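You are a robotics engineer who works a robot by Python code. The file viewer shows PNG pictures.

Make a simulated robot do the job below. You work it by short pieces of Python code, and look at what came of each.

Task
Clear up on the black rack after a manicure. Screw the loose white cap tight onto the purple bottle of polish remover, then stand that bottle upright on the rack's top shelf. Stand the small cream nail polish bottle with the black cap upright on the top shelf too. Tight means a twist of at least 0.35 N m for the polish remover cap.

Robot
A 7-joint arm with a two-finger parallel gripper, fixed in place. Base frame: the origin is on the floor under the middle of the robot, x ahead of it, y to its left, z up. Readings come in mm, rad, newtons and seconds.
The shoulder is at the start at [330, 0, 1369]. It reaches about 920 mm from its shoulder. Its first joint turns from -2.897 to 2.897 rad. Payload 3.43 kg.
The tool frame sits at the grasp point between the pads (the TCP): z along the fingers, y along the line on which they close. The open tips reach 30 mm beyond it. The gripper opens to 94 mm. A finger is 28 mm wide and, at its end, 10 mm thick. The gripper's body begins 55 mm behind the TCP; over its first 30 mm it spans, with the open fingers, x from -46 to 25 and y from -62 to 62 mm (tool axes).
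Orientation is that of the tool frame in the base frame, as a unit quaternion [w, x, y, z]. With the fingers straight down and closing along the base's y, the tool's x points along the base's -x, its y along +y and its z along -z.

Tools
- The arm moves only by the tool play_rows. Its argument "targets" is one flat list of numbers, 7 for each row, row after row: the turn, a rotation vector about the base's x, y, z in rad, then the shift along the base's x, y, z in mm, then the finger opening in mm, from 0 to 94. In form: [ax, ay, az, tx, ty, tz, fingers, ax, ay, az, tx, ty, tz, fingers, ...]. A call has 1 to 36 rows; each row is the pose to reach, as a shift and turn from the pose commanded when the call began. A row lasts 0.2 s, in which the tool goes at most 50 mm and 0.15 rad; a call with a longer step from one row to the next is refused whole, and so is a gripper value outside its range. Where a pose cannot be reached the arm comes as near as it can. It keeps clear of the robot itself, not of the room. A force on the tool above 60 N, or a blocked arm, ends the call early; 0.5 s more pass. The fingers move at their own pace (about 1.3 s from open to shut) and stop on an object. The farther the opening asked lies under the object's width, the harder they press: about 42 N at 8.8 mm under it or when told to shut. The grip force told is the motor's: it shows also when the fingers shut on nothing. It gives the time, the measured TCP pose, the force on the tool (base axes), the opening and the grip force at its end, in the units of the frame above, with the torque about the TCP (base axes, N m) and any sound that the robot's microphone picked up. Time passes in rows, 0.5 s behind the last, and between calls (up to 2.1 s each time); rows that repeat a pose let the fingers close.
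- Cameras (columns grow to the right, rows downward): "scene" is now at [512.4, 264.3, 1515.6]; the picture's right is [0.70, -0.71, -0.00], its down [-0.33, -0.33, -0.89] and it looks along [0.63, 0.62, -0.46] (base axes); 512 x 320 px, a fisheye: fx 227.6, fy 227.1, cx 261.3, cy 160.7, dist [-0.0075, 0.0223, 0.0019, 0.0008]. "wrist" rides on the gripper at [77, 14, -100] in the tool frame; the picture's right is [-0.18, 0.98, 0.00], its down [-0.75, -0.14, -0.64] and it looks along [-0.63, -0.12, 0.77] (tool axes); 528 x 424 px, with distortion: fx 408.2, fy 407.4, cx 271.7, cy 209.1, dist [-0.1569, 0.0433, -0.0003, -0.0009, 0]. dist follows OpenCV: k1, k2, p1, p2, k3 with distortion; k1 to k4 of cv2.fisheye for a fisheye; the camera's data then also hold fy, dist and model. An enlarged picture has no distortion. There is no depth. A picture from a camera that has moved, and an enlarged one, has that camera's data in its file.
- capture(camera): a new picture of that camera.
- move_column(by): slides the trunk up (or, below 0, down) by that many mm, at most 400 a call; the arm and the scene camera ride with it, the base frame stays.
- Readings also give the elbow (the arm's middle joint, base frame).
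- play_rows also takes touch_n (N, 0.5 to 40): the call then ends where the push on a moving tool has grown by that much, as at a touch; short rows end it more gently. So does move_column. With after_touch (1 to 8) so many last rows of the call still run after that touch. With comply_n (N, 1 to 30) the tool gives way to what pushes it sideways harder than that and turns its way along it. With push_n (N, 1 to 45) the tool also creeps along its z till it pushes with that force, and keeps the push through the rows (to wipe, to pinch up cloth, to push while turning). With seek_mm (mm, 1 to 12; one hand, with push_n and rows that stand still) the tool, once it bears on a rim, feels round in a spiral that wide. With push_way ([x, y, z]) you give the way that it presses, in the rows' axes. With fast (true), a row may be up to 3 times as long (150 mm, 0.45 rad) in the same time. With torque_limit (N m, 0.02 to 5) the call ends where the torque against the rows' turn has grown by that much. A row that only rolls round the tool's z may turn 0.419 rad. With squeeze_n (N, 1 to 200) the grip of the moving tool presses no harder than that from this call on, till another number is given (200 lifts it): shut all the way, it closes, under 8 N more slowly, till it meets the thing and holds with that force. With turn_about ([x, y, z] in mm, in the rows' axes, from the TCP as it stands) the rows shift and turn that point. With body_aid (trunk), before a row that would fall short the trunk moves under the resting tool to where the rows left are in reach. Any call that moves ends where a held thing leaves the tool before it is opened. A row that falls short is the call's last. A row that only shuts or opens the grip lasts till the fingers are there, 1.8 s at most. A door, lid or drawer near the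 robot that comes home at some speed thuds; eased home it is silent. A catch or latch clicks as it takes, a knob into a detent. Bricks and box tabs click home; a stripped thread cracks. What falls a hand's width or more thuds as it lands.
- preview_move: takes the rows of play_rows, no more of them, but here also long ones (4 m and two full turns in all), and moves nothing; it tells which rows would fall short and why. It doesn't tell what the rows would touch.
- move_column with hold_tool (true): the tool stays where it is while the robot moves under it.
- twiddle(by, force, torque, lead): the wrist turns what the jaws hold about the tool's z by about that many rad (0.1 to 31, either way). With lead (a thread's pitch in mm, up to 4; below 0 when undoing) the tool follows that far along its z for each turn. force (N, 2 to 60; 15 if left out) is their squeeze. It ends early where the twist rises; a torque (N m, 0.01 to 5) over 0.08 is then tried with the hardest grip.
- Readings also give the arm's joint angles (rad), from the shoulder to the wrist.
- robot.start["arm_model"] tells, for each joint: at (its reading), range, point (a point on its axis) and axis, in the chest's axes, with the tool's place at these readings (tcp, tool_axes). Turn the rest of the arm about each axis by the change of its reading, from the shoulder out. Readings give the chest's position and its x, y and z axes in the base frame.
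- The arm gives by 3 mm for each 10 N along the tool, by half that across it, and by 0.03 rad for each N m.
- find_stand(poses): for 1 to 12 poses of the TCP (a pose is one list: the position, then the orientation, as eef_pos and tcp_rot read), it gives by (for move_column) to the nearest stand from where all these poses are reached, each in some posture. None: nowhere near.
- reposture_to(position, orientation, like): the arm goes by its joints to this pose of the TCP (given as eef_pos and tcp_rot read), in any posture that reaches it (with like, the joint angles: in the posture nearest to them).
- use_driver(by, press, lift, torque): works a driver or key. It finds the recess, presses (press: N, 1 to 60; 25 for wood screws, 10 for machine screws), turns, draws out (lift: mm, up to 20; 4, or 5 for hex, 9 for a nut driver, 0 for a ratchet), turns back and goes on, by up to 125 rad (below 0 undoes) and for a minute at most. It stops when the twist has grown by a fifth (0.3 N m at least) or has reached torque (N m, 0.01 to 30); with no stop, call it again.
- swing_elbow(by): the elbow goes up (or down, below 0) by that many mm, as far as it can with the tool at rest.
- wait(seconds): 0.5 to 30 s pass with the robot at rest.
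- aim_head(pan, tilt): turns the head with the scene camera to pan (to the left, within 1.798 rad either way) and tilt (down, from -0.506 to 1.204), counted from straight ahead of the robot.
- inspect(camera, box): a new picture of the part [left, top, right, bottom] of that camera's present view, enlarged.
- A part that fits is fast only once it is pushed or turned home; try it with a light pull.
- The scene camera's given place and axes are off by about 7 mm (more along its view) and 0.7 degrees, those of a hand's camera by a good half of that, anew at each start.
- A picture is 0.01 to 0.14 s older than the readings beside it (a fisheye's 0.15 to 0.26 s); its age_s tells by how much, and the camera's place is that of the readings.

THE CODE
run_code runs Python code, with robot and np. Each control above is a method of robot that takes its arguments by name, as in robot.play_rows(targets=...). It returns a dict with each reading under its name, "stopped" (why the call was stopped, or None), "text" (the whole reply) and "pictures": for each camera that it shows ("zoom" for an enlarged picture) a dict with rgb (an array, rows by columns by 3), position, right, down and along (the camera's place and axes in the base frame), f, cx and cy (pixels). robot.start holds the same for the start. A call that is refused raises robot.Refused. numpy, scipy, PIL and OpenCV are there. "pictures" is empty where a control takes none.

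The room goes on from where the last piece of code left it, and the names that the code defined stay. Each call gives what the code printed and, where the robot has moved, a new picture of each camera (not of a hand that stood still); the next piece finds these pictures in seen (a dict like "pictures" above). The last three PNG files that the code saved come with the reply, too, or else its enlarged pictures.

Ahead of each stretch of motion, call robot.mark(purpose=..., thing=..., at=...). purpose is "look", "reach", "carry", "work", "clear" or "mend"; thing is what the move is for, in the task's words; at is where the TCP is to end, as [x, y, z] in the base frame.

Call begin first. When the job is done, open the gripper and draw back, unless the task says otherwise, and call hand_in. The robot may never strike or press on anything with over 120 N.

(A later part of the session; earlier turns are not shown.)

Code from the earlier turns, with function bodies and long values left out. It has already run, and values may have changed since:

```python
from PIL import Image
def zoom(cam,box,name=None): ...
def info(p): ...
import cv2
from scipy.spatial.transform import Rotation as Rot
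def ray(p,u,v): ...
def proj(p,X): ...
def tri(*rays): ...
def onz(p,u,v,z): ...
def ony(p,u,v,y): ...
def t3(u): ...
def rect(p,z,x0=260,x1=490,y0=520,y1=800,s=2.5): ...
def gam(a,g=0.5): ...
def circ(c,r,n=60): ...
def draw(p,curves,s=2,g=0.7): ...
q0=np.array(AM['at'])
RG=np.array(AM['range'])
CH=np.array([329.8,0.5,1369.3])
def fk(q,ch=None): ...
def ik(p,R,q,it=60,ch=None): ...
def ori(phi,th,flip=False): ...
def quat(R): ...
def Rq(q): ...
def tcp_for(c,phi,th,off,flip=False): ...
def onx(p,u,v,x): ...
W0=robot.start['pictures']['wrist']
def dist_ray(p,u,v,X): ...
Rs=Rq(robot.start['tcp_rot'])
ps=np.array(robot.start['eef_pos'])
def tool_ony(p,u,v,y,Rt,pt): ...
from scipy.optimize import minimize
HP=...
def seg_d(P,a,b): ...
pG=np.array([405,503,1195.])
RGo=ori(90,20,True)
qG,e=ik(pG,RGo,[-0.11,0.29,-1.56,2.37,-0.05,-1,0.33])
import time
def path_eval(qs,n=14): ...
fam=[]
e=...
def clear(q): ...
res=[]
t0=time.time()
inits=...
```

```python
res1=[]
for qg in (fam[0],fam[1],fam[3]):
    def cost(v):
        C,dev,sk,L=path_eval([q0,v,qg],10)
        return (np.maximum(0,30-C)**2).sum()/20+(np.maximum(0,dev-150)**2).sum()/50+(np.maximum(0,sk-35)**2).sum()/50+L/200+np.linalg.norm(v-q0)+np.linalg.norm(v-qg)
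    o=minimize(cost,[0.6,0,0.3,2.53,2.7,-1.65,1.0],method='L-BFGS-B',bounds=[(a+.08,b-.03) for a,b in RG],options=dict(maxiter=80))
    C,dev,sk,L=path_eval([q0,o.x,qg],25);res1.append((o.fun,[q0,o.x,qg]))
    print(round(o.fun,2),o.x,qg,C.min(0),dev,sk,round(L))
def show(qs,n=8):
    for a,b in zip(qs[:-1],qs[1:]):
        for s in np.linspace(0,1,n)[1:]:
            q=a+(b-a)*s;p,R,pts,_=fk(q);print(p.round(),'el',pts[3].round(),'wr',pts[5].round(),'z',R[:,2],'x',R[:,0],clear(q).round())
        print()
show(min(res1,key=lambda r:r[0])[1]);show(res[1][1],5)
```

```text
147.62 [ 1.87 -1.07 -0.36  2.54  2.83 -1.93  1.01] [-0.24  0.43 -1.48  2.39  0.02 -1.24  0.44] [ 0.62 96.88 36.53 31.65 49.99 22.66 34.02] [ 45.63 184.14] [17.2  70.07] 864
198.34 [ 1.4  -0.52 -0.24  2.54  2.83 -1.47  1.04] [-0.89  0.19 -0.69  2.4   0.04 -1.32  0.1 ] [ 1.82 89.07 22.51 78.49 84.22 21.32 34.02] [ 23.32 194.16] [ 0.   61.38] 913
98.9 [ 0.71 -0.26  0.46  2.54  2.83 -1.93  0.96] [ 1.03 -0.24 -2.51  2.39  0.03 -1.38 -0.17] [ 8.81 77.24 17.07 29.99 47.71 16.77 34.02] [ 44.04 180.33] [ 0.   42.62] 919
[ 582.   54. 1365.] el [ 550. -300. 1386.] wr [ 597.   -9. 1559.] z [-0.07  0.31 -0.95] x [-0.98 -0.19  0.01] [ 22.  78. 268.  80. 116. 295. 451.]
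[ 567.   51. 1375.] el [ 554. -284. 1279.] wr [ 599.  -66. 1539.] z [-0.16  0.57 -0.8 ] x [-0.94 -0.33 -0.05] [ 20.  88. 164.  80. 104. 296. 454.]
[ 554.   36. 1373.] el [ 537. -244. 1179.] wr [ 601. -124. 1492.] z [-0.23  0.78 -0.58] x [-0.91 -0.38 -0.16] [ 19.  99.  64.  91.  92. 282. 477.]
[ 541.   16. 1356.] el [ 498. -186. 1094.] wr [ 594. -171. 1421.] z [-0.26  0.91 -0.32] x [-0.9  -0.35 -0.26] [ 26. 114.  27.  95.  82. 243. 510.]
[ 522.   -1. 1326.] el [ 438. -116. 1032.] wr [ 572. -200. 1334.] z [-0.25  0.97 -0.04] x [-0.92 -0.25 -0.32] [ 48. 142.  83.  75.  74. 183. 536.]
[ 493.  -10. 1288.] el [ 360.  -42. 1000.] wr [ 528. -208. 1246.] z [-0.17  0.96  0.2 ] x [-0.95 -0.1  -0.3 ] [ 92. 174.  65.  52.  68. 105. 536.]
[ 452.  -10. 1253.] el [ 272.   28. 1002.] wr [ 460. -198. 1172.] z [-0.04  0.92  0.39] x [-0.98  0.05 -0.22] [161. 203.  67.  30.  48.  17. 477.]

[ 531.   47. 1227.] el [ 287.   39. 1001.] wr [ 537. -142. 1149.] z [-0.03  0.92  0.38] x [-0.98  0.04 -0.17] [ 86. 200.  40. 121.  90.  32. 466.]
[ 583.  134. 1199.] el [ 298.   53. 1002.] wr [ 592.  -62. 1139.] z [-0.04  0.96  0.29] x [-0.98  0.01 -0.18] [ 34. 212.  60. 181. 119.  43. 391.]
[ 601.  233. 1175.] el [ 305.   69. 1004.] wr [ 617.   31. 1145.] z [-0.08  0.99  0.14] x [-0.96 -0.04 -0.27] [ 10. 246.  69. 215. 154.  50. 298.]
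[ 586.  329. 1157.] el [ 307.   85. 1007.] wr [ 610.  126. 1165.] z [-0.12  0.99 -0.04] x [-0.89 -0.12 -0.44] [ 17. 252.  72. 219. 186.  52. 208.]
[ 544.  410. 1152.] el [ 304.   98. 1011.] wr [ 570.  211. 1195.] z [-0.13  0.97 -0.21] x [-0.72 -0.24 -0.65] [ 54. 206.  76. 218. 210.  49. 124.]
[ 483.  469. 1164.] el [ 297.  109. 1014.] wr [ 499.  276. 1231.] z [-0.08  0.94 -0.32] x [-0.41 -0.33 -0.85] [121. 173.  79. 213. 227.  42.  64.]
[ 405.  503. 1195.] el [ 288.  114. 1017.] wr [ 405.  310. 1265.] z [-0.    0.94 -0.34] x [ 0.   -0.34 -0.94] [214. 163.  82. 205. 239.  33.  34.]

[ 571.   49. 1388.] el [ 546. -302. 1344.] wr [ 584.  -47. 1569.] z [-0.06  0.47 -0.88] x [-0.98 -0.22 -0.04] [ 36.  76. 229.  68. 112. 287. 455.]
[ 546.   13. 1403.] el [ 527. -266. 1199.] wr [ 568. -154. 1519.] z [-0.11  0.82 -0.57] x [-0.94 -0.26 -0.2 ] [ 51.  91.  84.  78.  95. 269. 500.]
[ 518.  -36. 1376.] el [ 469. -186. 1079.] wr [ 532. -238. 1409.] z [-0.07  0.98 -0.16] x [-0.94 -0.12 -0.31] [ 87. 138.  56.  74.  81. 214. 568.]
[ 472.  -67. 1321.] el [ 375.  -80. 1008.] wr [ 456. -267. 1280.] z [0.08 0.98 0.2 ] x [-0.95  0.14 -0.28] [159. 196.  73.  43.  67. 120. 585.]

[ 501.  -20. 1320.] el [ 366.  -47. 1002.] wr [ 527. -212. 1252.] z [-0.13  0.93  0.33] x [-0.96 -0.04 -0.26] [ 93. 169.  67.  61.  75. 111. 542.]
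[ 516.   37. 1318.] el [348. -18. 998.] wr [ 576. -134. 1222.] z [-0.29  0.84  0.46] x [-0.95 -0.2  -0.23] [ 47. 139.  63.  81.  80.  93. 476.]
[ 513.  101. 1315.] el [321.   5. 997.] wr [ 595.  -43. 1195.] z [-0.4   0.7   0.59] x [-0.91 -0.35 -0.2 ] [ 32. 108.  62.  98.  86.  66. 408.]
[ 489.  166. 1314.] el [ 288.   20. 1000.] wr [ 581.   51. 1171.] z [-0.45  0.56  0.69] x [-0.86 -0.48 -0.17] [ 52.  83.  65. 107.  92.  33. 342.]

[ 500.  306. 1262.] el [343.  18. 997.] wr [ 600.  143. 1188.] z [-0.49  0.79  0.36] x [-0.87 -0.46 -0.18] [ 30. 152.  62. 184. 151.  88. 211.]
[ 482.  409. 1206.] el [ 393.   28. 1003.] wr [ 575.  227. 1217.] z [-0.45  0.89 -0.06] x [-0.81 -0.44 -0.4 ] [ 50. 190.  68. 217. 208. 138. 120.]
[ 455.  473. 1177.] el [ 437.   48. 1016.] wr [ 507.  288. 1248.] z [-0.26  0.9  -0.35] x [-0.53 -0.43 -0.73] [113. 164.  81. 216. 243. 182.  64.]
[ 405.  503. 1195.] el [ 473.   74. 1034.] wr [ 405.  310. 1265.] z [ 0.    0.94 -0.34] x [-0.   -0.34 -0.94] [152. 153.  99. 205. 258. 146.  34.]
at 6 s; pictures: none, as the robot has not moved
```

```python
bnd=[(a+.1,b-.1) for a,b in RG];bnd[3]=(0.2,2.53);bnd[4]=(-2.7,2.75)
qg=fam[1]
def cost(v):
    qs=[q0,v[:7],v[7:],qg]
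    C,dev,sk,L=path_eval(qs,10)
    return (np.maximum(0,np.array([30,45,45,45,45,45,30])-C)**2).sum()/20+(np.maximum(0,dev-150)**2).sum()/50+(np.maximum(0,sk-25)**2).sum()/50+L/150+np.linalg.norm(np.diff(qs,axis=0),axis=1).sum()
o=minimize(cost,np.r_[res[3][1][1],res[3][1][2]],method='L-BFGS-B',bounds=bnd*2,options=dict(maxiter=120))
QS=[q0,o.x[:7],o.x[7:],qg]
C_,dev,sk,L=path_eval(QS,25);print(o.fun,QS,C_.min(0),dev,sk,L);show(QS,6)
robot.mark(purpose="look",thing="white cap",at=[600.5,38.3,1349.8])
r=robot.aim_head(pan=1.75,tilt=0.55)
```

```text
12.981084920378493 [array([ 1.05,  1.84, -0.88,  2.55,  2.29, -1.7 ,  1.64]), array([ 1.06,  0.38,  0.46,  2.53,  2.75, -1.83,  1.13]), array([ 0.18, -0.18, -0.04,  2.53,  2.75, -1.33,  0.83]), array([-0.89,  0.19, -0.69,  2.4 ,  0.04, -1.32,  0.1 ])] [22.55 75.69 44.85 56.57 73.98 44.9  34.02] [61.87 25.32 69.87] [ 0.    0.   25.36] 954.8727625253739
[ 582.   42. 1384.] el [ 532. -312. 1390.] wr [ 583.  -29. 1576.] z [-0.01  0.34 -0.94] x [-0.99 -0.15 -0.05] [ 36.  81. 275.  71. 116. 277. 463.]
[ 563.   17. 1408.] el [ 520. -309. 1287.] wr [ 563. -115. 1565.] z [ 0.    0.64 -0.76] x [-0.96 -0.2  -0.18] [ 57.  99. 172.  68. 103. 265. 489.]
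[ 543.  -26. 1413.] el [ 493. -281. 1188.] wr [ 532. -202. 1517.] z [ 0.05  0.86 -0.51] x [-0.93 -0.14 -0.33] [ 84. 114.  73.  82.  91. 238. 540.]
[ 516.  -71. 1393.] el [ 451. -228. 1101.] wr [ 486. -269. 1438.] z [ 0.15  0.96 -0.22] x [-0.9   0.04 -0.44] [114. 157.  74.  76.  82. 196. 597.]
[ 479. -104. 1354.] el [ 398. -154. 1037.] wr [ 420. -300. 1343.] z [0.28 0.96 0.05] x [-0.84  0.28 -0.47] [158. 203. 102.  57.  74. 143. 636.]

[ 500.  -62. 1354.] el [ 403. -109. 1021.] wr [ 493. -263. 1311.] z [0.03 0.98 0.21] x [-0.9   0.12 -0.42] [122. 179.  86.  59.  76. 148. 591.]
[ 512.  -19. 1354.] el [ 394.  -67. 1009.] wr [ 550. -205. 1277.] z [-0.19  0.91  0.37] x [-0.93 -0.04 -0.37] [ 70. 155.  68.  66.  79. 139. 537.]
[ 516.   25. 1354.] el [ 372.  -31. 1000.] wr [ 586. -133. 1244.] z [-0.34  0.77  0.53] x [-0.93 -0.19 -0.31] [ 37. 131.  61.  75.  83. 117. 484.]
[ 512.   70. 1353.] el [339.  -6. 997.] wr [ 598.  -54. 1213.] z [-0.42  0.6   0.68] x [-0.9  -0.35 -0.24] [ 30. 109.  62.  87.  87.  84. 437.]
[ 501.  113. 1350.] el [300.   7. 998.] wr [ 584.   25. 1185.] z [-0.41  0.43  0.81] x [-0.85 -0.5  -0.16] [ 50.  89.  63.  88.  89.  45. 394.]

[ 518.  243. 1297.] el [326.   7. 997.] wr [ 602.   99. 1178.] z [-0.41  0.7   0.58] x [-0.9  -0.41 -0.14] [ 31.  99.  62. 151. 130.  71. 267.]
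[ 506.  349. 1236.] el [349.  17. 998.] wr [ 594.  171. 1184.] z [-0.43  0.87  0.25] x [-0.89 -0.35 -0.3 ] [ 35. 188.  63. 214. 184.  94. 170.]
[ 481.  426. 1187.] el [ 366.   36. 1000.] wr [ 558.  236. 1203.] z [-0.38  0.92 -0.08] x [-0.75 -0.35 -0.56] [ 66. 199.  65. 220. 222. 111. 103.]
[ 449.  476. 1170.] el [ 374.   62. 1005.] wr [ 495.  286. 1232.] z [-0.22  0.93 -0.3 ] x [-0.44 -0.37 -0.82] [126. 176.  70. 216. 241. 119.  58.]
[ 405.  503. 1195.] el [ 372.   91. 1010.] wr [ 405.  310. 1265.] z [-0.    0.94 -0.34] x [-0.   -0.34 -0.94] [214. 159.  75. 205. 243. 117.  34.]
at 8 s; pictures: scene, wrist
```

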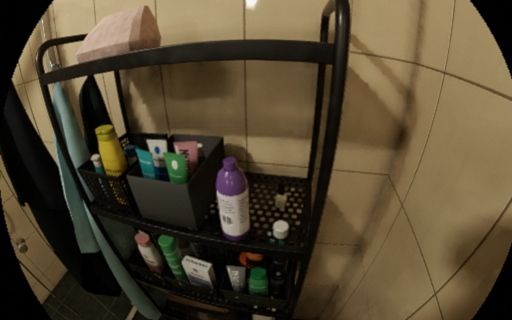

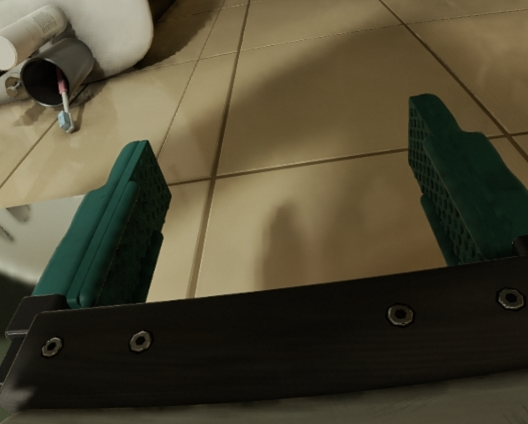

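```python
def st(r):
    global CUR
    CUR=r
    R=Rq(r['tcp_rot']);z=R[:,2]
    print('t',r['clock'],'p',r['eef_pos'],'phi %.1f th %.1f roll %.1f'%(np.degrees(np.arctan2(z[1],z[0])),np.degrees(-np.arcsin(z[2])),np.degrees(np.arcsin(R[2,1]))),'F',r['ft_force'],'M',r['wrist_torque'],'w',r['grip_width'],r['finger_force'],'\n  q',r['joint angles'],'el',r['elbow'],'chest',r['chest position'][2],'stop',r['stopped'])
    known=('clock','eef_pos','tcp_rot','ft_force','wrist_torque','grip_width','finger_force','joint angles','elbow','trunk travel','chest','head pan')
    for l in r['text'].splitlines():
        if not l.startswith(known):print('  >>',l)
    return r
robot.mark(purpose="reach",thing="white cap",at=[408,577,1177])
p,R,_,_=fk(QS[1])
r=st(robot.reposture_to(position=p.tolist(),orientation=quat(R),like=QS[1].tolist()))
print(fk(np.array(r['joint angles']))[0])
```

```text
Traceback (most recent call last):
  File "code19", line 13, in <module>
    r=st(robot.reposture_to(position=p.tolist(),orientation=quat(R),like=QS[1].tolist()))
         ~~~~~~~~~~~~~~~~~~^^^^^^^^^^^^^^^^^^^^^^^^^^^^^^^^^^^^^^^^^^^^^^^^^^^^^^^^^^^^^
Refused: it found no way there; nothing moved
at 8 s; pictures: scene, wrist
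```

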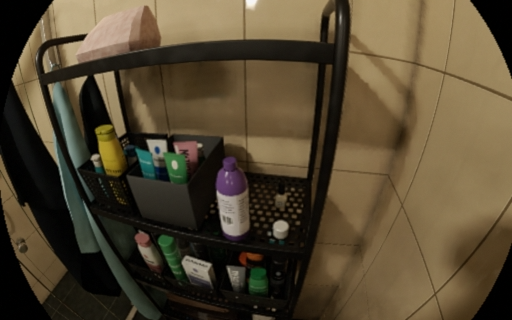

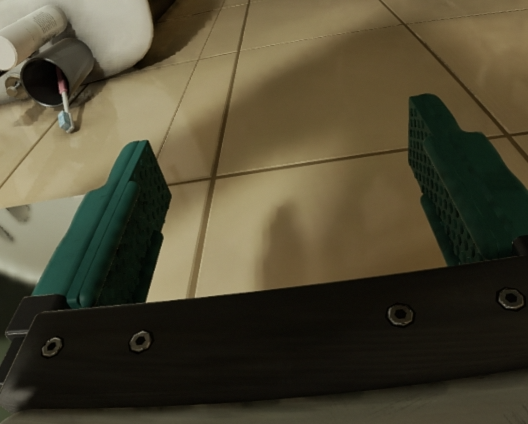

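```python
CP=np.array(robot.start['eef_pos']);CR=Rq(robot.start['tcp_rot'])
def rows_of(poses,g,p0=None,R0_=None):
    p0=CP if p0 is None else p0;R0_=CR if R0_ is None else R0_
    out=[]
    for i,(p,R) in enumerate(poses):
        out+=[*Rot.from_matrix(R@R0_.T).as_rotvec(),*(np.array(p)-p0),g[i] if hasattr(g,'__len__') else g]
    return [float(x) for x in out]
poses=[fk(a+(b-a)*s)[:2] for a,b in zip(QS[:-1],QS[1:]) for s in np.linspace(0,1,7)[1:]]
r=robot.preview_move(targets=rows_of(poses,94));print(r['text']);print(r.keys())
r=robot.preview_move(targets=rows_of([(pG,RGo)],94));print(r['text'])
r=robot.preview_move(targets=rows_of(poses[:6],94));print(r['text'])
for p,R in poses:
    print(p.round(),robot.find_stand(poses=[[*p.tolist(),*quat(R)]])['text'])
```

```text
every row is in reach
dict_keys(['stopped', 'text', 'every row is in reach', 'pictures'])
would fall short: row 1 (row 1: the arm would meet the robot's body; short by 520.0 mm and 1.885 rad; another posture of the arm reaches the last pose; with body_aid the robot looks for a place from which the rows are in reach)
every row is in reach
[ 585.   43. 1378.] by: 0.0
[ 569.   28. 1402.] by: 0.0
[ 554.   -3. 1414.] by: 0.0
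[ 535.  -42. 1409.] by: 0.0
[ 510.  -78. 1388.] by: 0.0
[ 479. -104. 1354.] by: 0.0
[ 497.  -69. 1354.] by: 0.0
[ 509.  -33. 1354.] by: 0.0
[ 515.    3. 1354.] by: 0.0
[ 516.   40. 1353.] by: 0.0
[ 511.   77. 1352.] by: 0.0
[ 501.  113. 1350.] by: 0.0
[ 517.  223. 1307.] by: 0.0
[ 512.  317. 1256.] by: 0.0
[ 495.  391. 1208.] by: 0.0
[ 471.  445. 1177.] by: 0.0
[ 443.  482. 1171.] by: 0.0
[ 405.  503. 1195.] by: 0.0
at 8 s; pictures: scene, wrist
```

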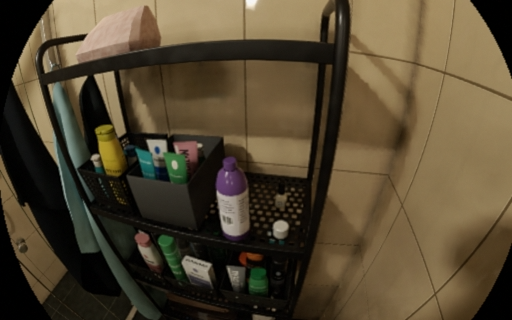

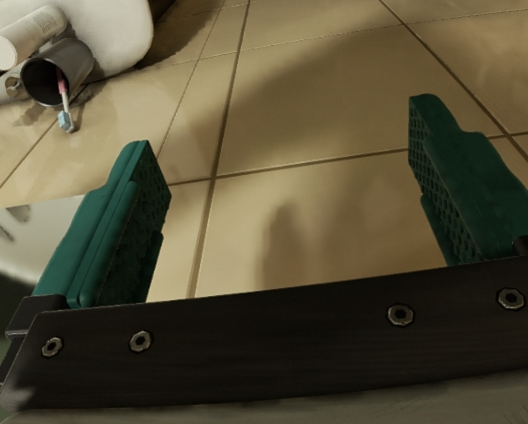

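```python
def sim(poses,q,ch=None,every=1):
    q=np.array(q,float)
    for i,(p,R) in enumerate(poses):
        q,e=ik(np.array(p),R,q,ch=ch)
        if i%every==every-1 or i==len(poses)-1:
            pts=fk(q,ch)[2];print(np.round(p),q,round(e,3),'el',pts[3].round(),'wr',pts[5].round(),clear(q).round())
    return q
fine=[fk(a+(b-a)*s)[:2] for a,b in zip(QS[:-1],QS[1:]) for s in np.linspace(0,1,19)[1:]]
sim(fine,q0,every=3)
```

```text
[ 585.   43. 1378.] [ 1.12  1.67 -0.7   2.54  2.38 -1.63  1.48] 0.0 el [ 511. -319. 1434.] wr [ 586.  -16. 1575.] [ 33.  78. 283.  75. 118. 256. 462.]
[ 569.   28. 1402.] [ 1.2   1.47 -0.55  2.54  2.46 -1.59  1.33] 0.0 el [ 482. -340. 1362.] wr [ 570.  -85. 1573.] [ 49.  91. 247.  66. 109. 227. 477.]
[ 554.   -3. 1414.] [ 1.3   1.23 -0.43  2.53  2.54 -1.57  1.18] 0.0 el [ 442. -343. 1279.] wr [ 549. -160. 1546.] [ 70. 101. 164.  76. 100. 187. 513.]
[ 535.  -42. 1409.] [ 1.41  0.97 -0.35  2.53  2.62 -1.57  1.05] 0.0 el [ 395. -319. 1189.] wr [ 519. -228. 1494.] [ 93. 127. 130.  86.  91. 140. 560.]
[ 510.  -78. 1388.] [ 1.53  0.69 -0.29  2.53  2.69 -1.61  0.95] 0.0 el [ 350. -263. 1107.] wr [ 476. -277. 1423.] [120. 165. 165.  73.  82.  95. 605.]
[ 479. -104. 1354.] [ 1.68  0.4  -0.24  2.53  2.75 -1.68  0.92] 0.0 el [ 319. -178. 1043.] wr [ 420. -300. 1343.] [158. 203. 108.  57.  74.  64. 636.]
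[ 497.  -69. 1354.] [ 1.56  0.32 -0.34  2.53  2.76 -1.63  0.9 ] 0.0 el [ 344. -151. 1029.] wr [ 482. -270. 1316.] [127. 183.  94.  59.  76.  89. 600.]
[ 509.  -33. 1354.] [ 1.45  0.24 -0.45  2.53  2.77 -1.58  0.9 ] 0.0 el [ 361. -116. 1017.] wr [ 533. -226. 1288.] [ 87. 163.  82.  63.  78. 106. 556.]
[ 515.    3. 1354.] [ 1.34  0.13 -0.55  2.53  2.77 -1.53  0.9 ] 0.0 el [ 367.  -74. 1006.] wr [ 571. -170. 1260.] [ 51. 143.  71.  70.  81. 112. 510.]
[ 516.   40. 1353.] [ 1.25  0.01 -0.65  2.53  2.75 -1.5   0.93] 0.0 el [361. -23. 999.] wr [ 593. -107. 1233.] [ 32. 123.  63.  79.  84. 106. 468.]
[ 511.   77. 1352.] [ 1.16 -0.16 -0.73  2.54  2.72 -1.48  0.99] 0.0 el [340.  38. 999.] wr [ 597.  -40. 1208.] [ 30. 105.  64.  87.  87.  85. 429.]
[ 501.  113. 1350.] [ 1.04 -0.35 -0.75  2.54  2.66 -1.49  1.07] 0.0 el [ 300.  102. 1012.] wr [ 584.   25. 1185.] [ 46.  89.  77.  88.  90.  45. 394.]
[ 517.  223. 1307.] [ 0.95 -0.3  -0.96  2.52  2.23 -1.56  0.86] 0.0 el [ 303.   91. 1009.] wr [ 601.   87. 1179.] [ 29.  87.  74. 140. 113.  48. 286.]
[ 512.  317. 1256.] [ 0.87 -0.22 -1.2   2.49  1.8  -1.54  0.63] 0.0 el [ 313.   74. 1005.] wr [ 600.  148. 1181.] [ 30. 165.  70. 202. 153.  58. 199.]
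[ 495.  391. 1208.] [ 0.83  0.04 -1.57  2.46  1.4  -1.28  0.47] 0.0 el [367.  15. 999.] wr [ 580.  205. 1192.] [ 47. 210.  64. 218. 209. 112. 133.]
[ 471.  445. 1177.] [ 0.4   0.26 -1.52  2.44  0.94 -1.1   0.48] 0.0 el [ 433.   -2. 1011.] wr [ 540.  255. 1212.] [ 81. 193.  76. 219. 254. 178.  86.]
[ 443.  482. 1171.] [ 0.08  0.37 -1.53  2.41  0.46 -1.12  0.51] 0.0 el [ 469.   27. 1025.] wr [ 481.  292. 1237.] [138. 179.  90. 215. 268. 203.  52.]
[ 405.  503. 1195.] [-0.2   0.49 -1.55  2.39  0.02 -1.22  0.51] 0.0 el [ 493.   73. 1042.] wr [ 405.  310. 1265.] [132. 152. 107. 205. 262. 147.  34.]
at 8 s; pictures: none, as the robot has not moved
```

```python
from scipy.spatial.transform import Slerp
def resample(poses,mm=40,rad=0.135,ease=True,nmax=36):
    P=np.array([p for p,R in poses],float);Rr=Rot.from_matrix([R for p,R in poses])
    d=np.maximum(np.linalg.norm(np.diff(P,axis=0),axis=1)/mm,(Rr[1:]*Rr[:-1].inv()).magnitude()/rad)+1e-9
    s=np.r_[0,np.cumsum(d)];L=s[-1]
    for n in range(1,200):
        w=np.ones(n)
        if ease and n>=3:w[0]=w[-1]=0.5
        if w.sum()>=L:break
    assert n<=nmax,n
    t=np.minimum(np.cumsum(w)/w.sum()*L,L);sl=Slerp(s,Rr)
    return [(np.array([np.interp(x,s,P[:,k]) for k in range(3)]),sl(x).as_matrix()) for x in t]
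CUR=robot.start
def here(): return np.array(CUR['eef_pos'],float),Rq(CUR['tcp_rot'])
def play(poses,g,**kw):
    p0,R0_=here()
    return st(robot.play_rows(targets=rows_of(poses,g,p0,R0_),**kw))
robot.mark(purpose="reach",thing="white cap",at=[408,577,1177])
leg=resample([here()]+fine[:18]);print(len(leg))
print(robot.preview_move(targets=rows_of(leg,56))['text'])
r=play(leg,56)
print(fk(np.array(r['joint angles']),np.array(r['chest position']))[0])
```

```text
14
every row is in reach
t 11.5 p [480.4, -103.0, 1354.8] phi 73.4 th -3.5 roll 61.8 F [-0.1, 0.4, -0.4] M [0.0, -0.04, 0.03] w 56.1 0.0 
  q [1.653, 0.398, -0.209, 2.532, 2.745, -1.679, 0.923] el [321.4, -177.8, 1037.8] chest 1369.3 stop None
  >> joints allow a turn about the tool's z of: [2.443, -4.189]
[ 479.82 -103.64 1356.55]
at 12 s; pictures: scene, wrist
```

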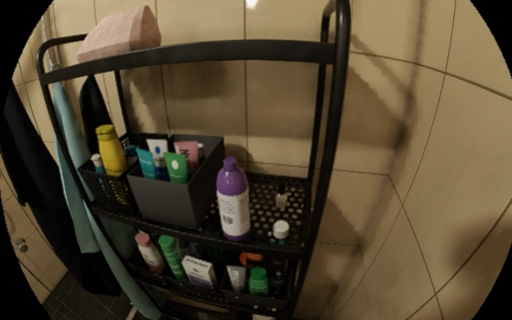

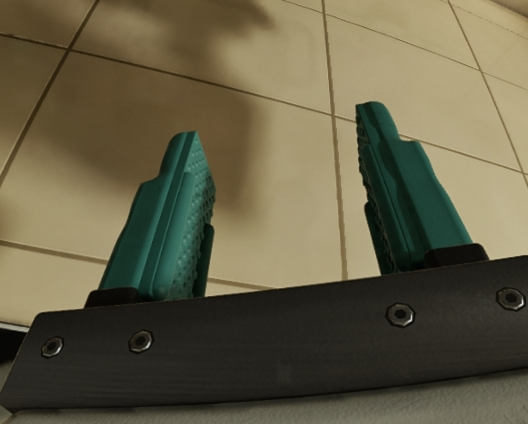

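```python
from scipy.interpolate import CubicSpline
W1=seen['wrist'];W1pose=here()
W1L=zoom('wrist',[130,120,250,240]);W1R=zoom('wrist',[330,90,450,210])
def qn(): return np.array(CUR['joint angles'])
def make(v,n=24):
    p0,Ra=here();w0=p0-205*Ra[:,2];w1=pG-205*RGo[:,2];sh=CH
    cs=CubicSpline([0,.5,1],[w0-sh,v[:3]*100-sh,w1-sh]);sl=Slerp([0,1],Rot.from_matrix([Ra,RGo]));out=[]
    for s in np.linspace(0,1,n+1)[1:]:
        w=cs(s);d=np.linalg.norm(w);dm=np.interp(s,[0,.2,.8,1],[np.linalg.norm(w0-sh),338,338,np.linalg.norm(w1-sh)]);w=w*max(1,dm/d)+sh
        R=(Rot.from_rotvec(v[3:]*4*s*(1-s))*sl(s)).as_matrix();out.append((w+205*R[:,2],R))
    return out
def cost(v):
    ps=make(v,14);q=qn();c=0;pp,Rp=here()
    for p,R in ps:
        q,e=ik(p,R,q,it=8);c+=e*100+(np.maximum(0,np.array([40,45,45,45,45,10,28])-clear(q))**2).sum()/40+np.linalg.norm(p-pp)/150+Rot.from_matrix(R@Rp.T).magnitude();pp,Rp=p,R
        c+=100*max(0,abs(q[5])-1.9)**2+100*max(0,abs(q[4])-2.78)**2
    return c
o=minimize(cost,[5.7,0,11.4,0.4,0,0.3],method='Nelder-Mead',options=dict(maxfev=400,initial_simplex=np.array([5.7,0,11.4,0.4,0,0.3])+np.vstack([np.zeros(6),0.2*np.eye(6)])))
print(o.fun,o.x);ps=make(o.x,36);sim(ps,qn(),every=3)
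leg=resample([here()]+ps);print(len(leg),robot.preview_move(targets=rows_of(leg,56,*here()))['text'])
```

```text
62.35635893704274 [ 5.6  -0.26 11.11  1.38 -0.05  0.26]
[ 508.  -93. 1362.] [ 1.54  0.17 -0.28  2.5   2.72 -1.52  0.81] 0.0 el [ 343.  -98. 1010.] wr [ 473. -273. 1271.] [118. 208.  75.  81.  88.  88. 603.]
[ 528.  -86. 1356.] [ 1.46 -0.02 -0.35  2.47  2.74 -1.41  0.65] 0.0 el [346. -25. 998.] wr [ 513. -231. 1212.] [ 90. 222.  63.  98.  96.  91. 530.]
[ 537.  -71. 1345.] [ 1.4  -0.19 -0.42  2.45  2.78 -1.36  0.47] 0.0 el [338.  39. 999.] wr [ 536. -178. 1170.] [ 76. 214.  64. 100.  98.  83. 466.]
[ 537.  -49. 1334.] [ 1.37 -0.35 -0.48  2.45  2.8  -1.37  0.31] 0.0 el [ 328.   97. 1009.] wr [ 548. -125. 1144.] [ 70. 200.  44.  89.  98.  73. 408.]
[ 537.  -16. 1318.] [ 1.34 -0.48 -0.54  2.43  2.8  -1.45  0.16] 0.0 el [ 316.  144. 1026.] wr [ 557.  -75. 1123.] [ 65. 189.  35.  77. 103.  61. 361.]
[ 533.   32. 1306.] [ 1.3  -0.61 -0.58  2.43  2.74 -1.56  0.01] 0.0 el [ 300.  185. 1047.] wr [ 559.  -26. 1111.] [ 64. 174.  84.  70.  93.  45. 320.]
[ 522.   98. 1300.] [ 1.24 -0.73 -0.63  2.46  2.61 -1.71 -0.15] 0.0 el [ 277.  221. 1074.] wr [ 554.   26. 1110.] [ 71. 144. 134.  84.  95.  22. 284.]
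[ 508.  180. 1294.] [ 1.16 -0.87 -0.69  2.51  2.37 -1.87 -0.36] 0.0 el [ 246.  253. 1108.] wr [ 542.   80. 1118.] [ 85. 117. 173. 116. 105.  -9. 252.]
[ 494.  278. 1279.] [ 1.06 -1.   -0.83  2.55  1.95 -2.01 -0.66] 0.0 el [ 210.  274. 1147.] wr [ 526.  140. 1132.] [104. 144. 203. 161. 135.   9. 231.]
[ 473.  381. 1257.] [ 0.93 -1.1  -1.07  2.56  1.29 -1.98 -1.04] 0.0 el [ 164.  278. 1184.] wr [ 499.  203. 1159.] [133. 192. 223. 187. 165.  13. 145.]
[ 443.  467. 1227.] [ 0.77 -1.14 -1.37  2.49  0.58 -1.73 -1.26] 0.0 el [ 117.  260. 1208.] wr [ 458.  264. 1204.] [172. 179. 247. 195. 218.  -5.  67.]
[ 405.  503. 1195.] [ 0.64 -1.15 -1.64  2.36 -0.13 -1.51 -1.19] 0.0 el [  80.  234. 1221.] wr [ 405.  310. 1265.] [220. 148. 269. 209. 247. -31.  34.]
28 would fall short: row 24, 25, 26, 27, 28 (row 24: joint 1, 5 at its end (1 is at the shoulder); short by 25.0 mm and 0.122 rad; another posture of the arm reaches the last pose; with body_aid the robot looks for a place from which the rows are in reach)
at 12 s; pictures: scene, wrist, 056_zoom.png, 057_zoom.png
```

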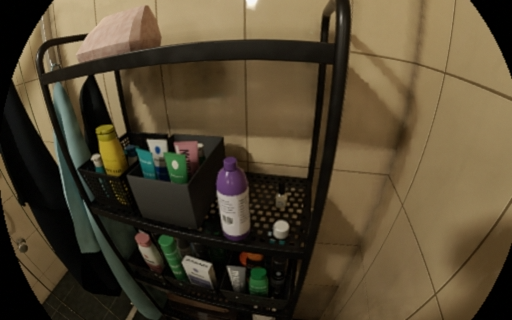

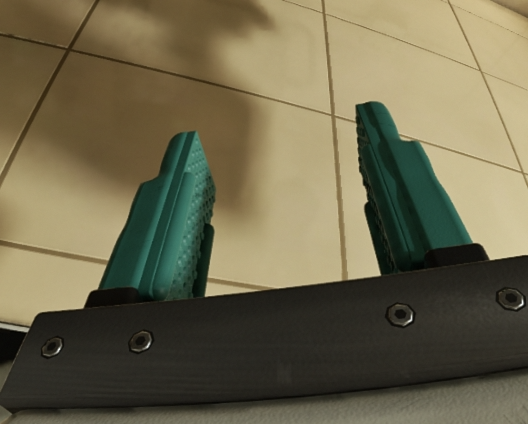

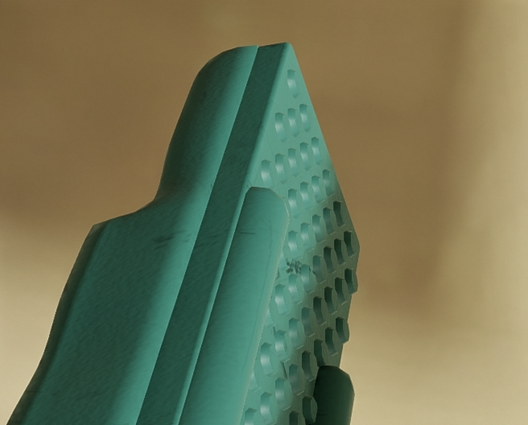

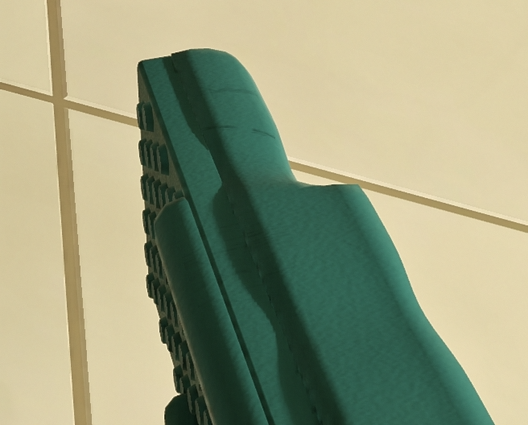

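```python
Qf=np.array([a+(b-a)*s for a,b in zip(QS[1:-1],QS[2:]) for s in np.linspace(0,1,19)[1:]]);Qf=np.vstack([QS[1],Qf])
Qs=Qf.copy()
for _ in range(6):Qs[1:-1]=(Qs[:-2]+2*Qs[1:-1]+Qs[2:])/4
ps=[fk(q)[:2] for q in Qs[1:]]
sim(ps,qn(),every=2)
leg=resample([here()]+ps);print(len(leg),robot.preview_move(targets=rows_of(leg,56,*here()))['text'])
```

```text
[ 492.  -81. 1354.] [ 1.57  0.35 -0.28  2.53  2.76 -1.65  0.92] 0.0 el [ 339. -159. 1033.] wr [ 462. -282. 1325.] [136. 189.  98.  58.  75.  84. 616.]
[ 501.  -58. 1354.] [ 1.5   0.29 -0.35  2.53  2.76 -1.62  0.91] 0.0 el [ 353. -138. 1024.] wr [ 500. -257. 1307.] [119. 176.  89.  60.  77.  98. 585.]
[ 509.  -33. 1354.] [ 1.42  0.23 -0.42  2.53  2.77 -1.58  0.9 ] 0.0 el [ 362. -114. 1016.] wr [ 533. -226. 1288.] [ 87. 163.  81.  63.  78. 107. 556.]
[ 514.   -9. 1354.] [ 1.35  0.17 -0.49  2.53  2.77 -1.55  0.9 ] 0.0 el [ 367.  -87. 1009.] wr [ 560. -190. 1270.] [ 61. 149.  74.  68.  80. 112. 525.]
[ 516.   16. 1354.] [ 1.28  0.09 -0.56  2.53  2.76 -1.52  0.91] 0.0 el [ 367.  -57. 1003.] wr [ 580. -150. 1251.] [ 43. 136.  66.  73.  82. 112. 496.]
[ 516.   40. 1353.] [ 1.22  0.01 -0.62  2.53  2.75 -1.5   0.93] 0.0 el [361. -23. 999.] wr [ 593. -107. 1233.] [ 32. 123.  63.  79.  84. 106. 468.]
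[ 513.   65. 1353.] [ 1.16 -0.09 -0.68  2.53  2.73 -1.48  0.96] 0.0 el [349.  15. 998.] wr [ 598.  -63. 1216.] [ 29. 111.  63.  86.  86.  94. 442.]
[ 510.   91. 1351.] [ 1.09 -0.2  -0.72  2.54  2.69 -1.48  0.99] 0.0 el [ 330.   54. 1001.] wr [ 596.  -18. 1200.] [ 32.  99.  66.  89.  89.  75. 415.]
[ 511.  130. 1343.] [ 1.02 -0.28 -0.78  2.54  2.58 -1.49  0.99] 0.0 el [ 311.   80. 1006.] wr [ 594.   24. 1188.] [ 35.  85.  71.  97.  93.  56. 377.]
[ 516.  189. 1322.] [ 0.94 -0.29 -0.87  2.52  2.36 -1.52  0.91] 0.0 el [ 304.   85. 1007.] wr [ 598.   66. 1181.] [ 32.  77.  72. 124. 104.  49. 319.]
[ 518.  256. 1291.] [ 0.88 -0.25 -1.01  2.51  2.09 -1.53  0.77] 0.0 el [ 307.   77. 1005.] wr [ 602.  107. 1178.] [ 28. 108.  70. 160. 127.  52. 255.]
[ 512.  317. 1256.] [ 0.82 -0.19 -1.17  2.49  1.8  -1.5   0.62] 0.0 el [ 317.   64. 1002.] wr [ 600.  148. 1181.] [ 30. 165.  67. 202. 155.  62. 199.]
[ 501.  369. 1223.] [ 0.76 -0.08 -1.35  2.47  1.53 -1.41  0.5 ] 0.0 el [338.  43. 999.] wr [ 589.  187. 1187.] [ 40. 202.  64. 216. 187.  83. 153.]
[ 487.  411. 1196.] [ 0.62  0.13 -1.5   2.46  1.26 -1.2   0.46] 0.0 el [ 392.    1. 1002.] wr [ 569.  223. 1198.] [ 56. 205.  67. 219. 228. 137. 116.]
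[ 471.  445. 1177.] [ 0.39  0.25 -1.51  2.44  0.94 -1.11  0.47] 0.0 el [ 430.   -0. 1011.] wr [ 540.  255. 1212.] [ 81. 192.  76. 219. 253. 175.  86.]
[ 453.  472. 1170.] [ 0.18  0.33 -1.52  2.42  0.62 -1.1   0.49] 0.0 el [ 456.   16. 1019.] wr [ 503.  282. 1228.] [117. 182.  84. 217. 266. 201.  62.]
[ 432.  491. 1176.] [-0.02  0.4  -1.53  2.41  0.31 -1.14  0.51] 0.0 el [ 476.   41. 1029.] wr [ 458.  301. 1247.] [149. 173.  94. 212. 268. 187.  44.]
[ 405.  503. 1195.] [-0.21  0.48 -1.54  2.39  0.02 -1.22  0.51] 0.0 el [ 492.   73. 1042.] wr [ 405.  310. 1265.] [133. 152. 107. 205. 261. 147.  34.]
29 every row is in reach
at 12 s; pictures: scene, wrist
```

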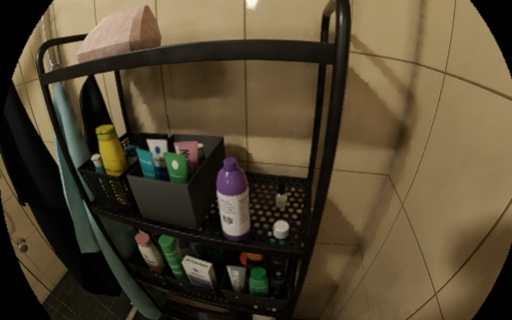

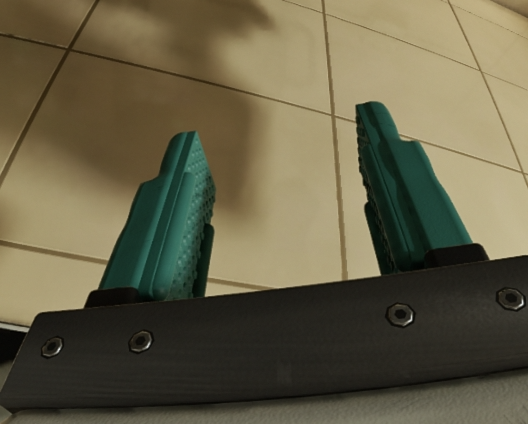

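```python
robot.mark(purpose="reach",thing="white cap",at=[405,503,1195])
r=play(leg,56)
W2=robot.capture(camera='wrist')['pictures']['wrist'];W2pose=here()
Image.fromarray(gam(W2['rgb'],.7)).resize((1056,848),Image.BICUBIC).save('a.png')
Z10=zoom('scene',[220,170,340,290],'z1.png')
```

```text
t 17.8 p [402.7, 500.7, 1197.7] phi 89.6 th 20.4 roll -0.1 F [0.5, -0.1, -0.2] M [-0.01, -0.01, -0.02] w 56.1 0.2 
  q [-0.222, 0.489, -1.536, 2.402, 0.009, -1.25, 0.518] el [492.4, 77.3, 1040.3] chest 1369.0 stop None
  >> joints allow a turn about the tool's z of: [2.793, -5.585]
at 18 s; pictures: scene, wrist, a.png, z1.png
```

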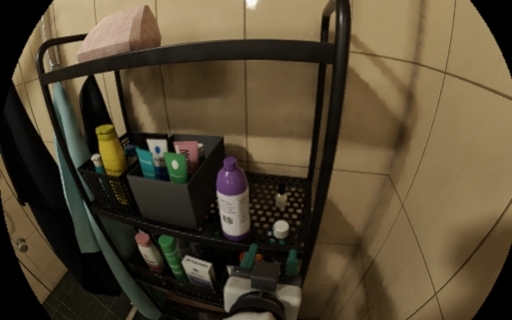

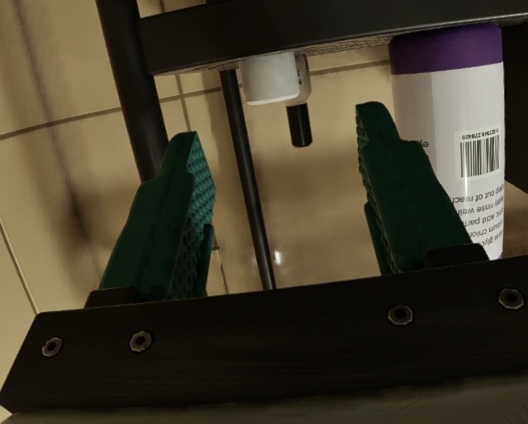

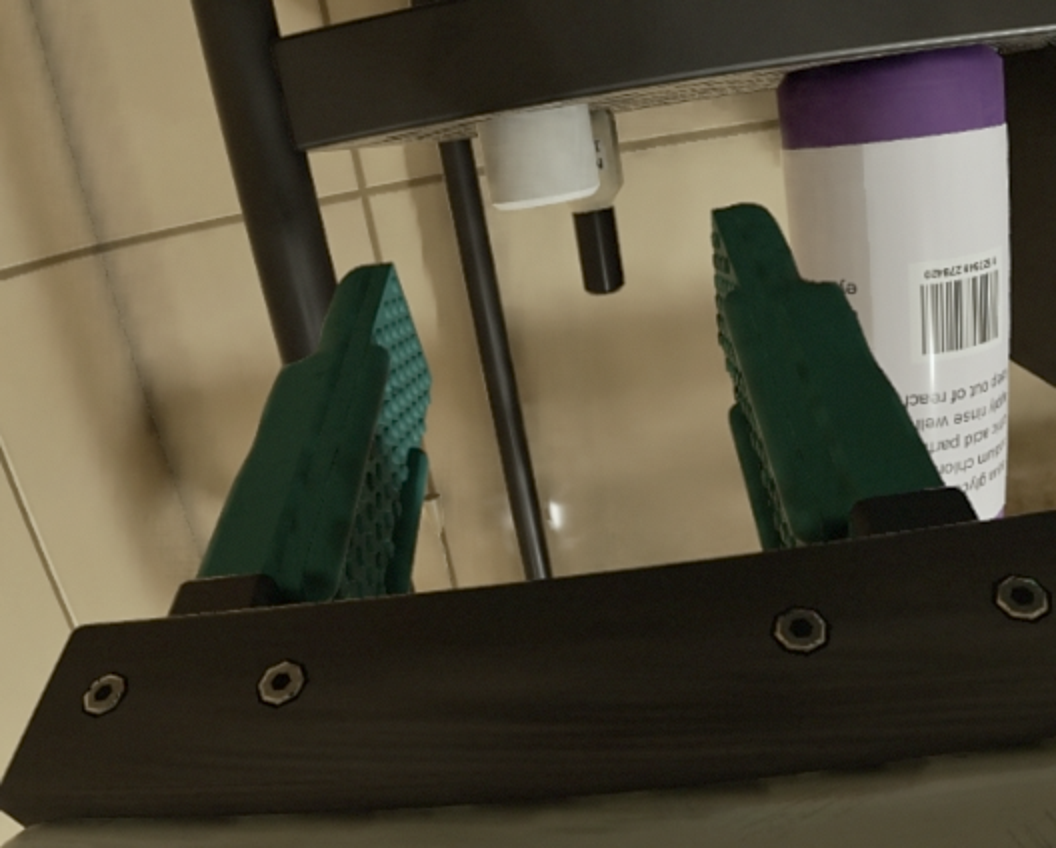

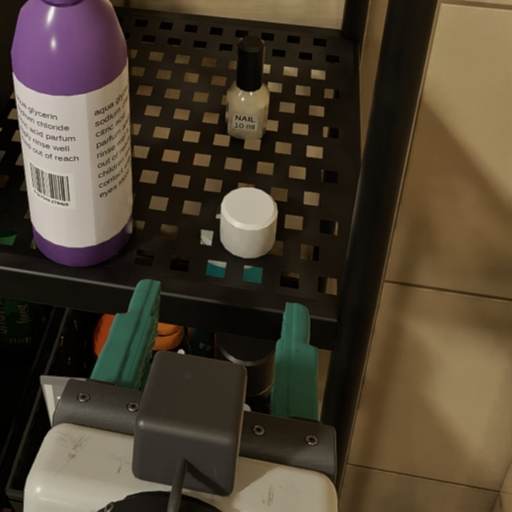

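```python
c=robot.capture(camera='wrist');print(c['text'],c.keys())
np.set_printoptions(precision=4)
def tool_cam(p,pose):
    t,R=pose;return R.T@(p['position']-t),R.T@np.stack([p['right'],p['down'],p['along']],1)
print(tool_cam(W0,(ps_:=np.array(robot.start['eef_pos']),Rs)));print(tool_cam(W1,W1pose));print(tool_cam(W2,W2pose))
np.set_printoptions(precision=2)
def grid(p,s=2,g=.65,step=50):
    im=cv2.resize(gam(p['rgb'],g),None,fx=s,fy=s,interpolation=cv2.INTER_CUBIC);return im
def sv(p,name,s=2,g=.65): Image.fromarray(grid(p,s,g)).save(name)
Z11=zoom('scene',[235,215,310,290]);sv(Z11,'z1.png')
V1=zoom('wrist',[220,40,345,155]);sv(V1,'z2.png')
V2=zoom('wrist',[370,15,525,190]);sv(V2,'z3.png')
V3=zoom('wrist',[30,10,220,160])
```

```text
taken dict_keys(['stopped', 'text', 'taken', 'pictures'])
(array([  78.4728,   13.5557, -100.6272]), array([[-0.1854, -0.7535, -0.6309],
       [ 0.9826, -0.1433, -0.1176],
       [-0.0018, -0.6417,  0.767 ]]))
(array([ 76.9785,  14.8865, -99.6784]), array([[-0.1855, -0.7528, -0.6316],
       [ 0.9826, -0.1425, -0.1188],
       [-0.0005, -0.6427,  0.7661]]))
(array([ 78.6335,  13.0333, -98.7678]), array([[-0.1856, -0.7526, -0.6318],
       [ 0.9826, -0.1425, -0.119 ],
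       [-0.0004, -0.6428,  0.766 ]]))
at 18 s; pictures: z1.png, z2.png, z3.png
```

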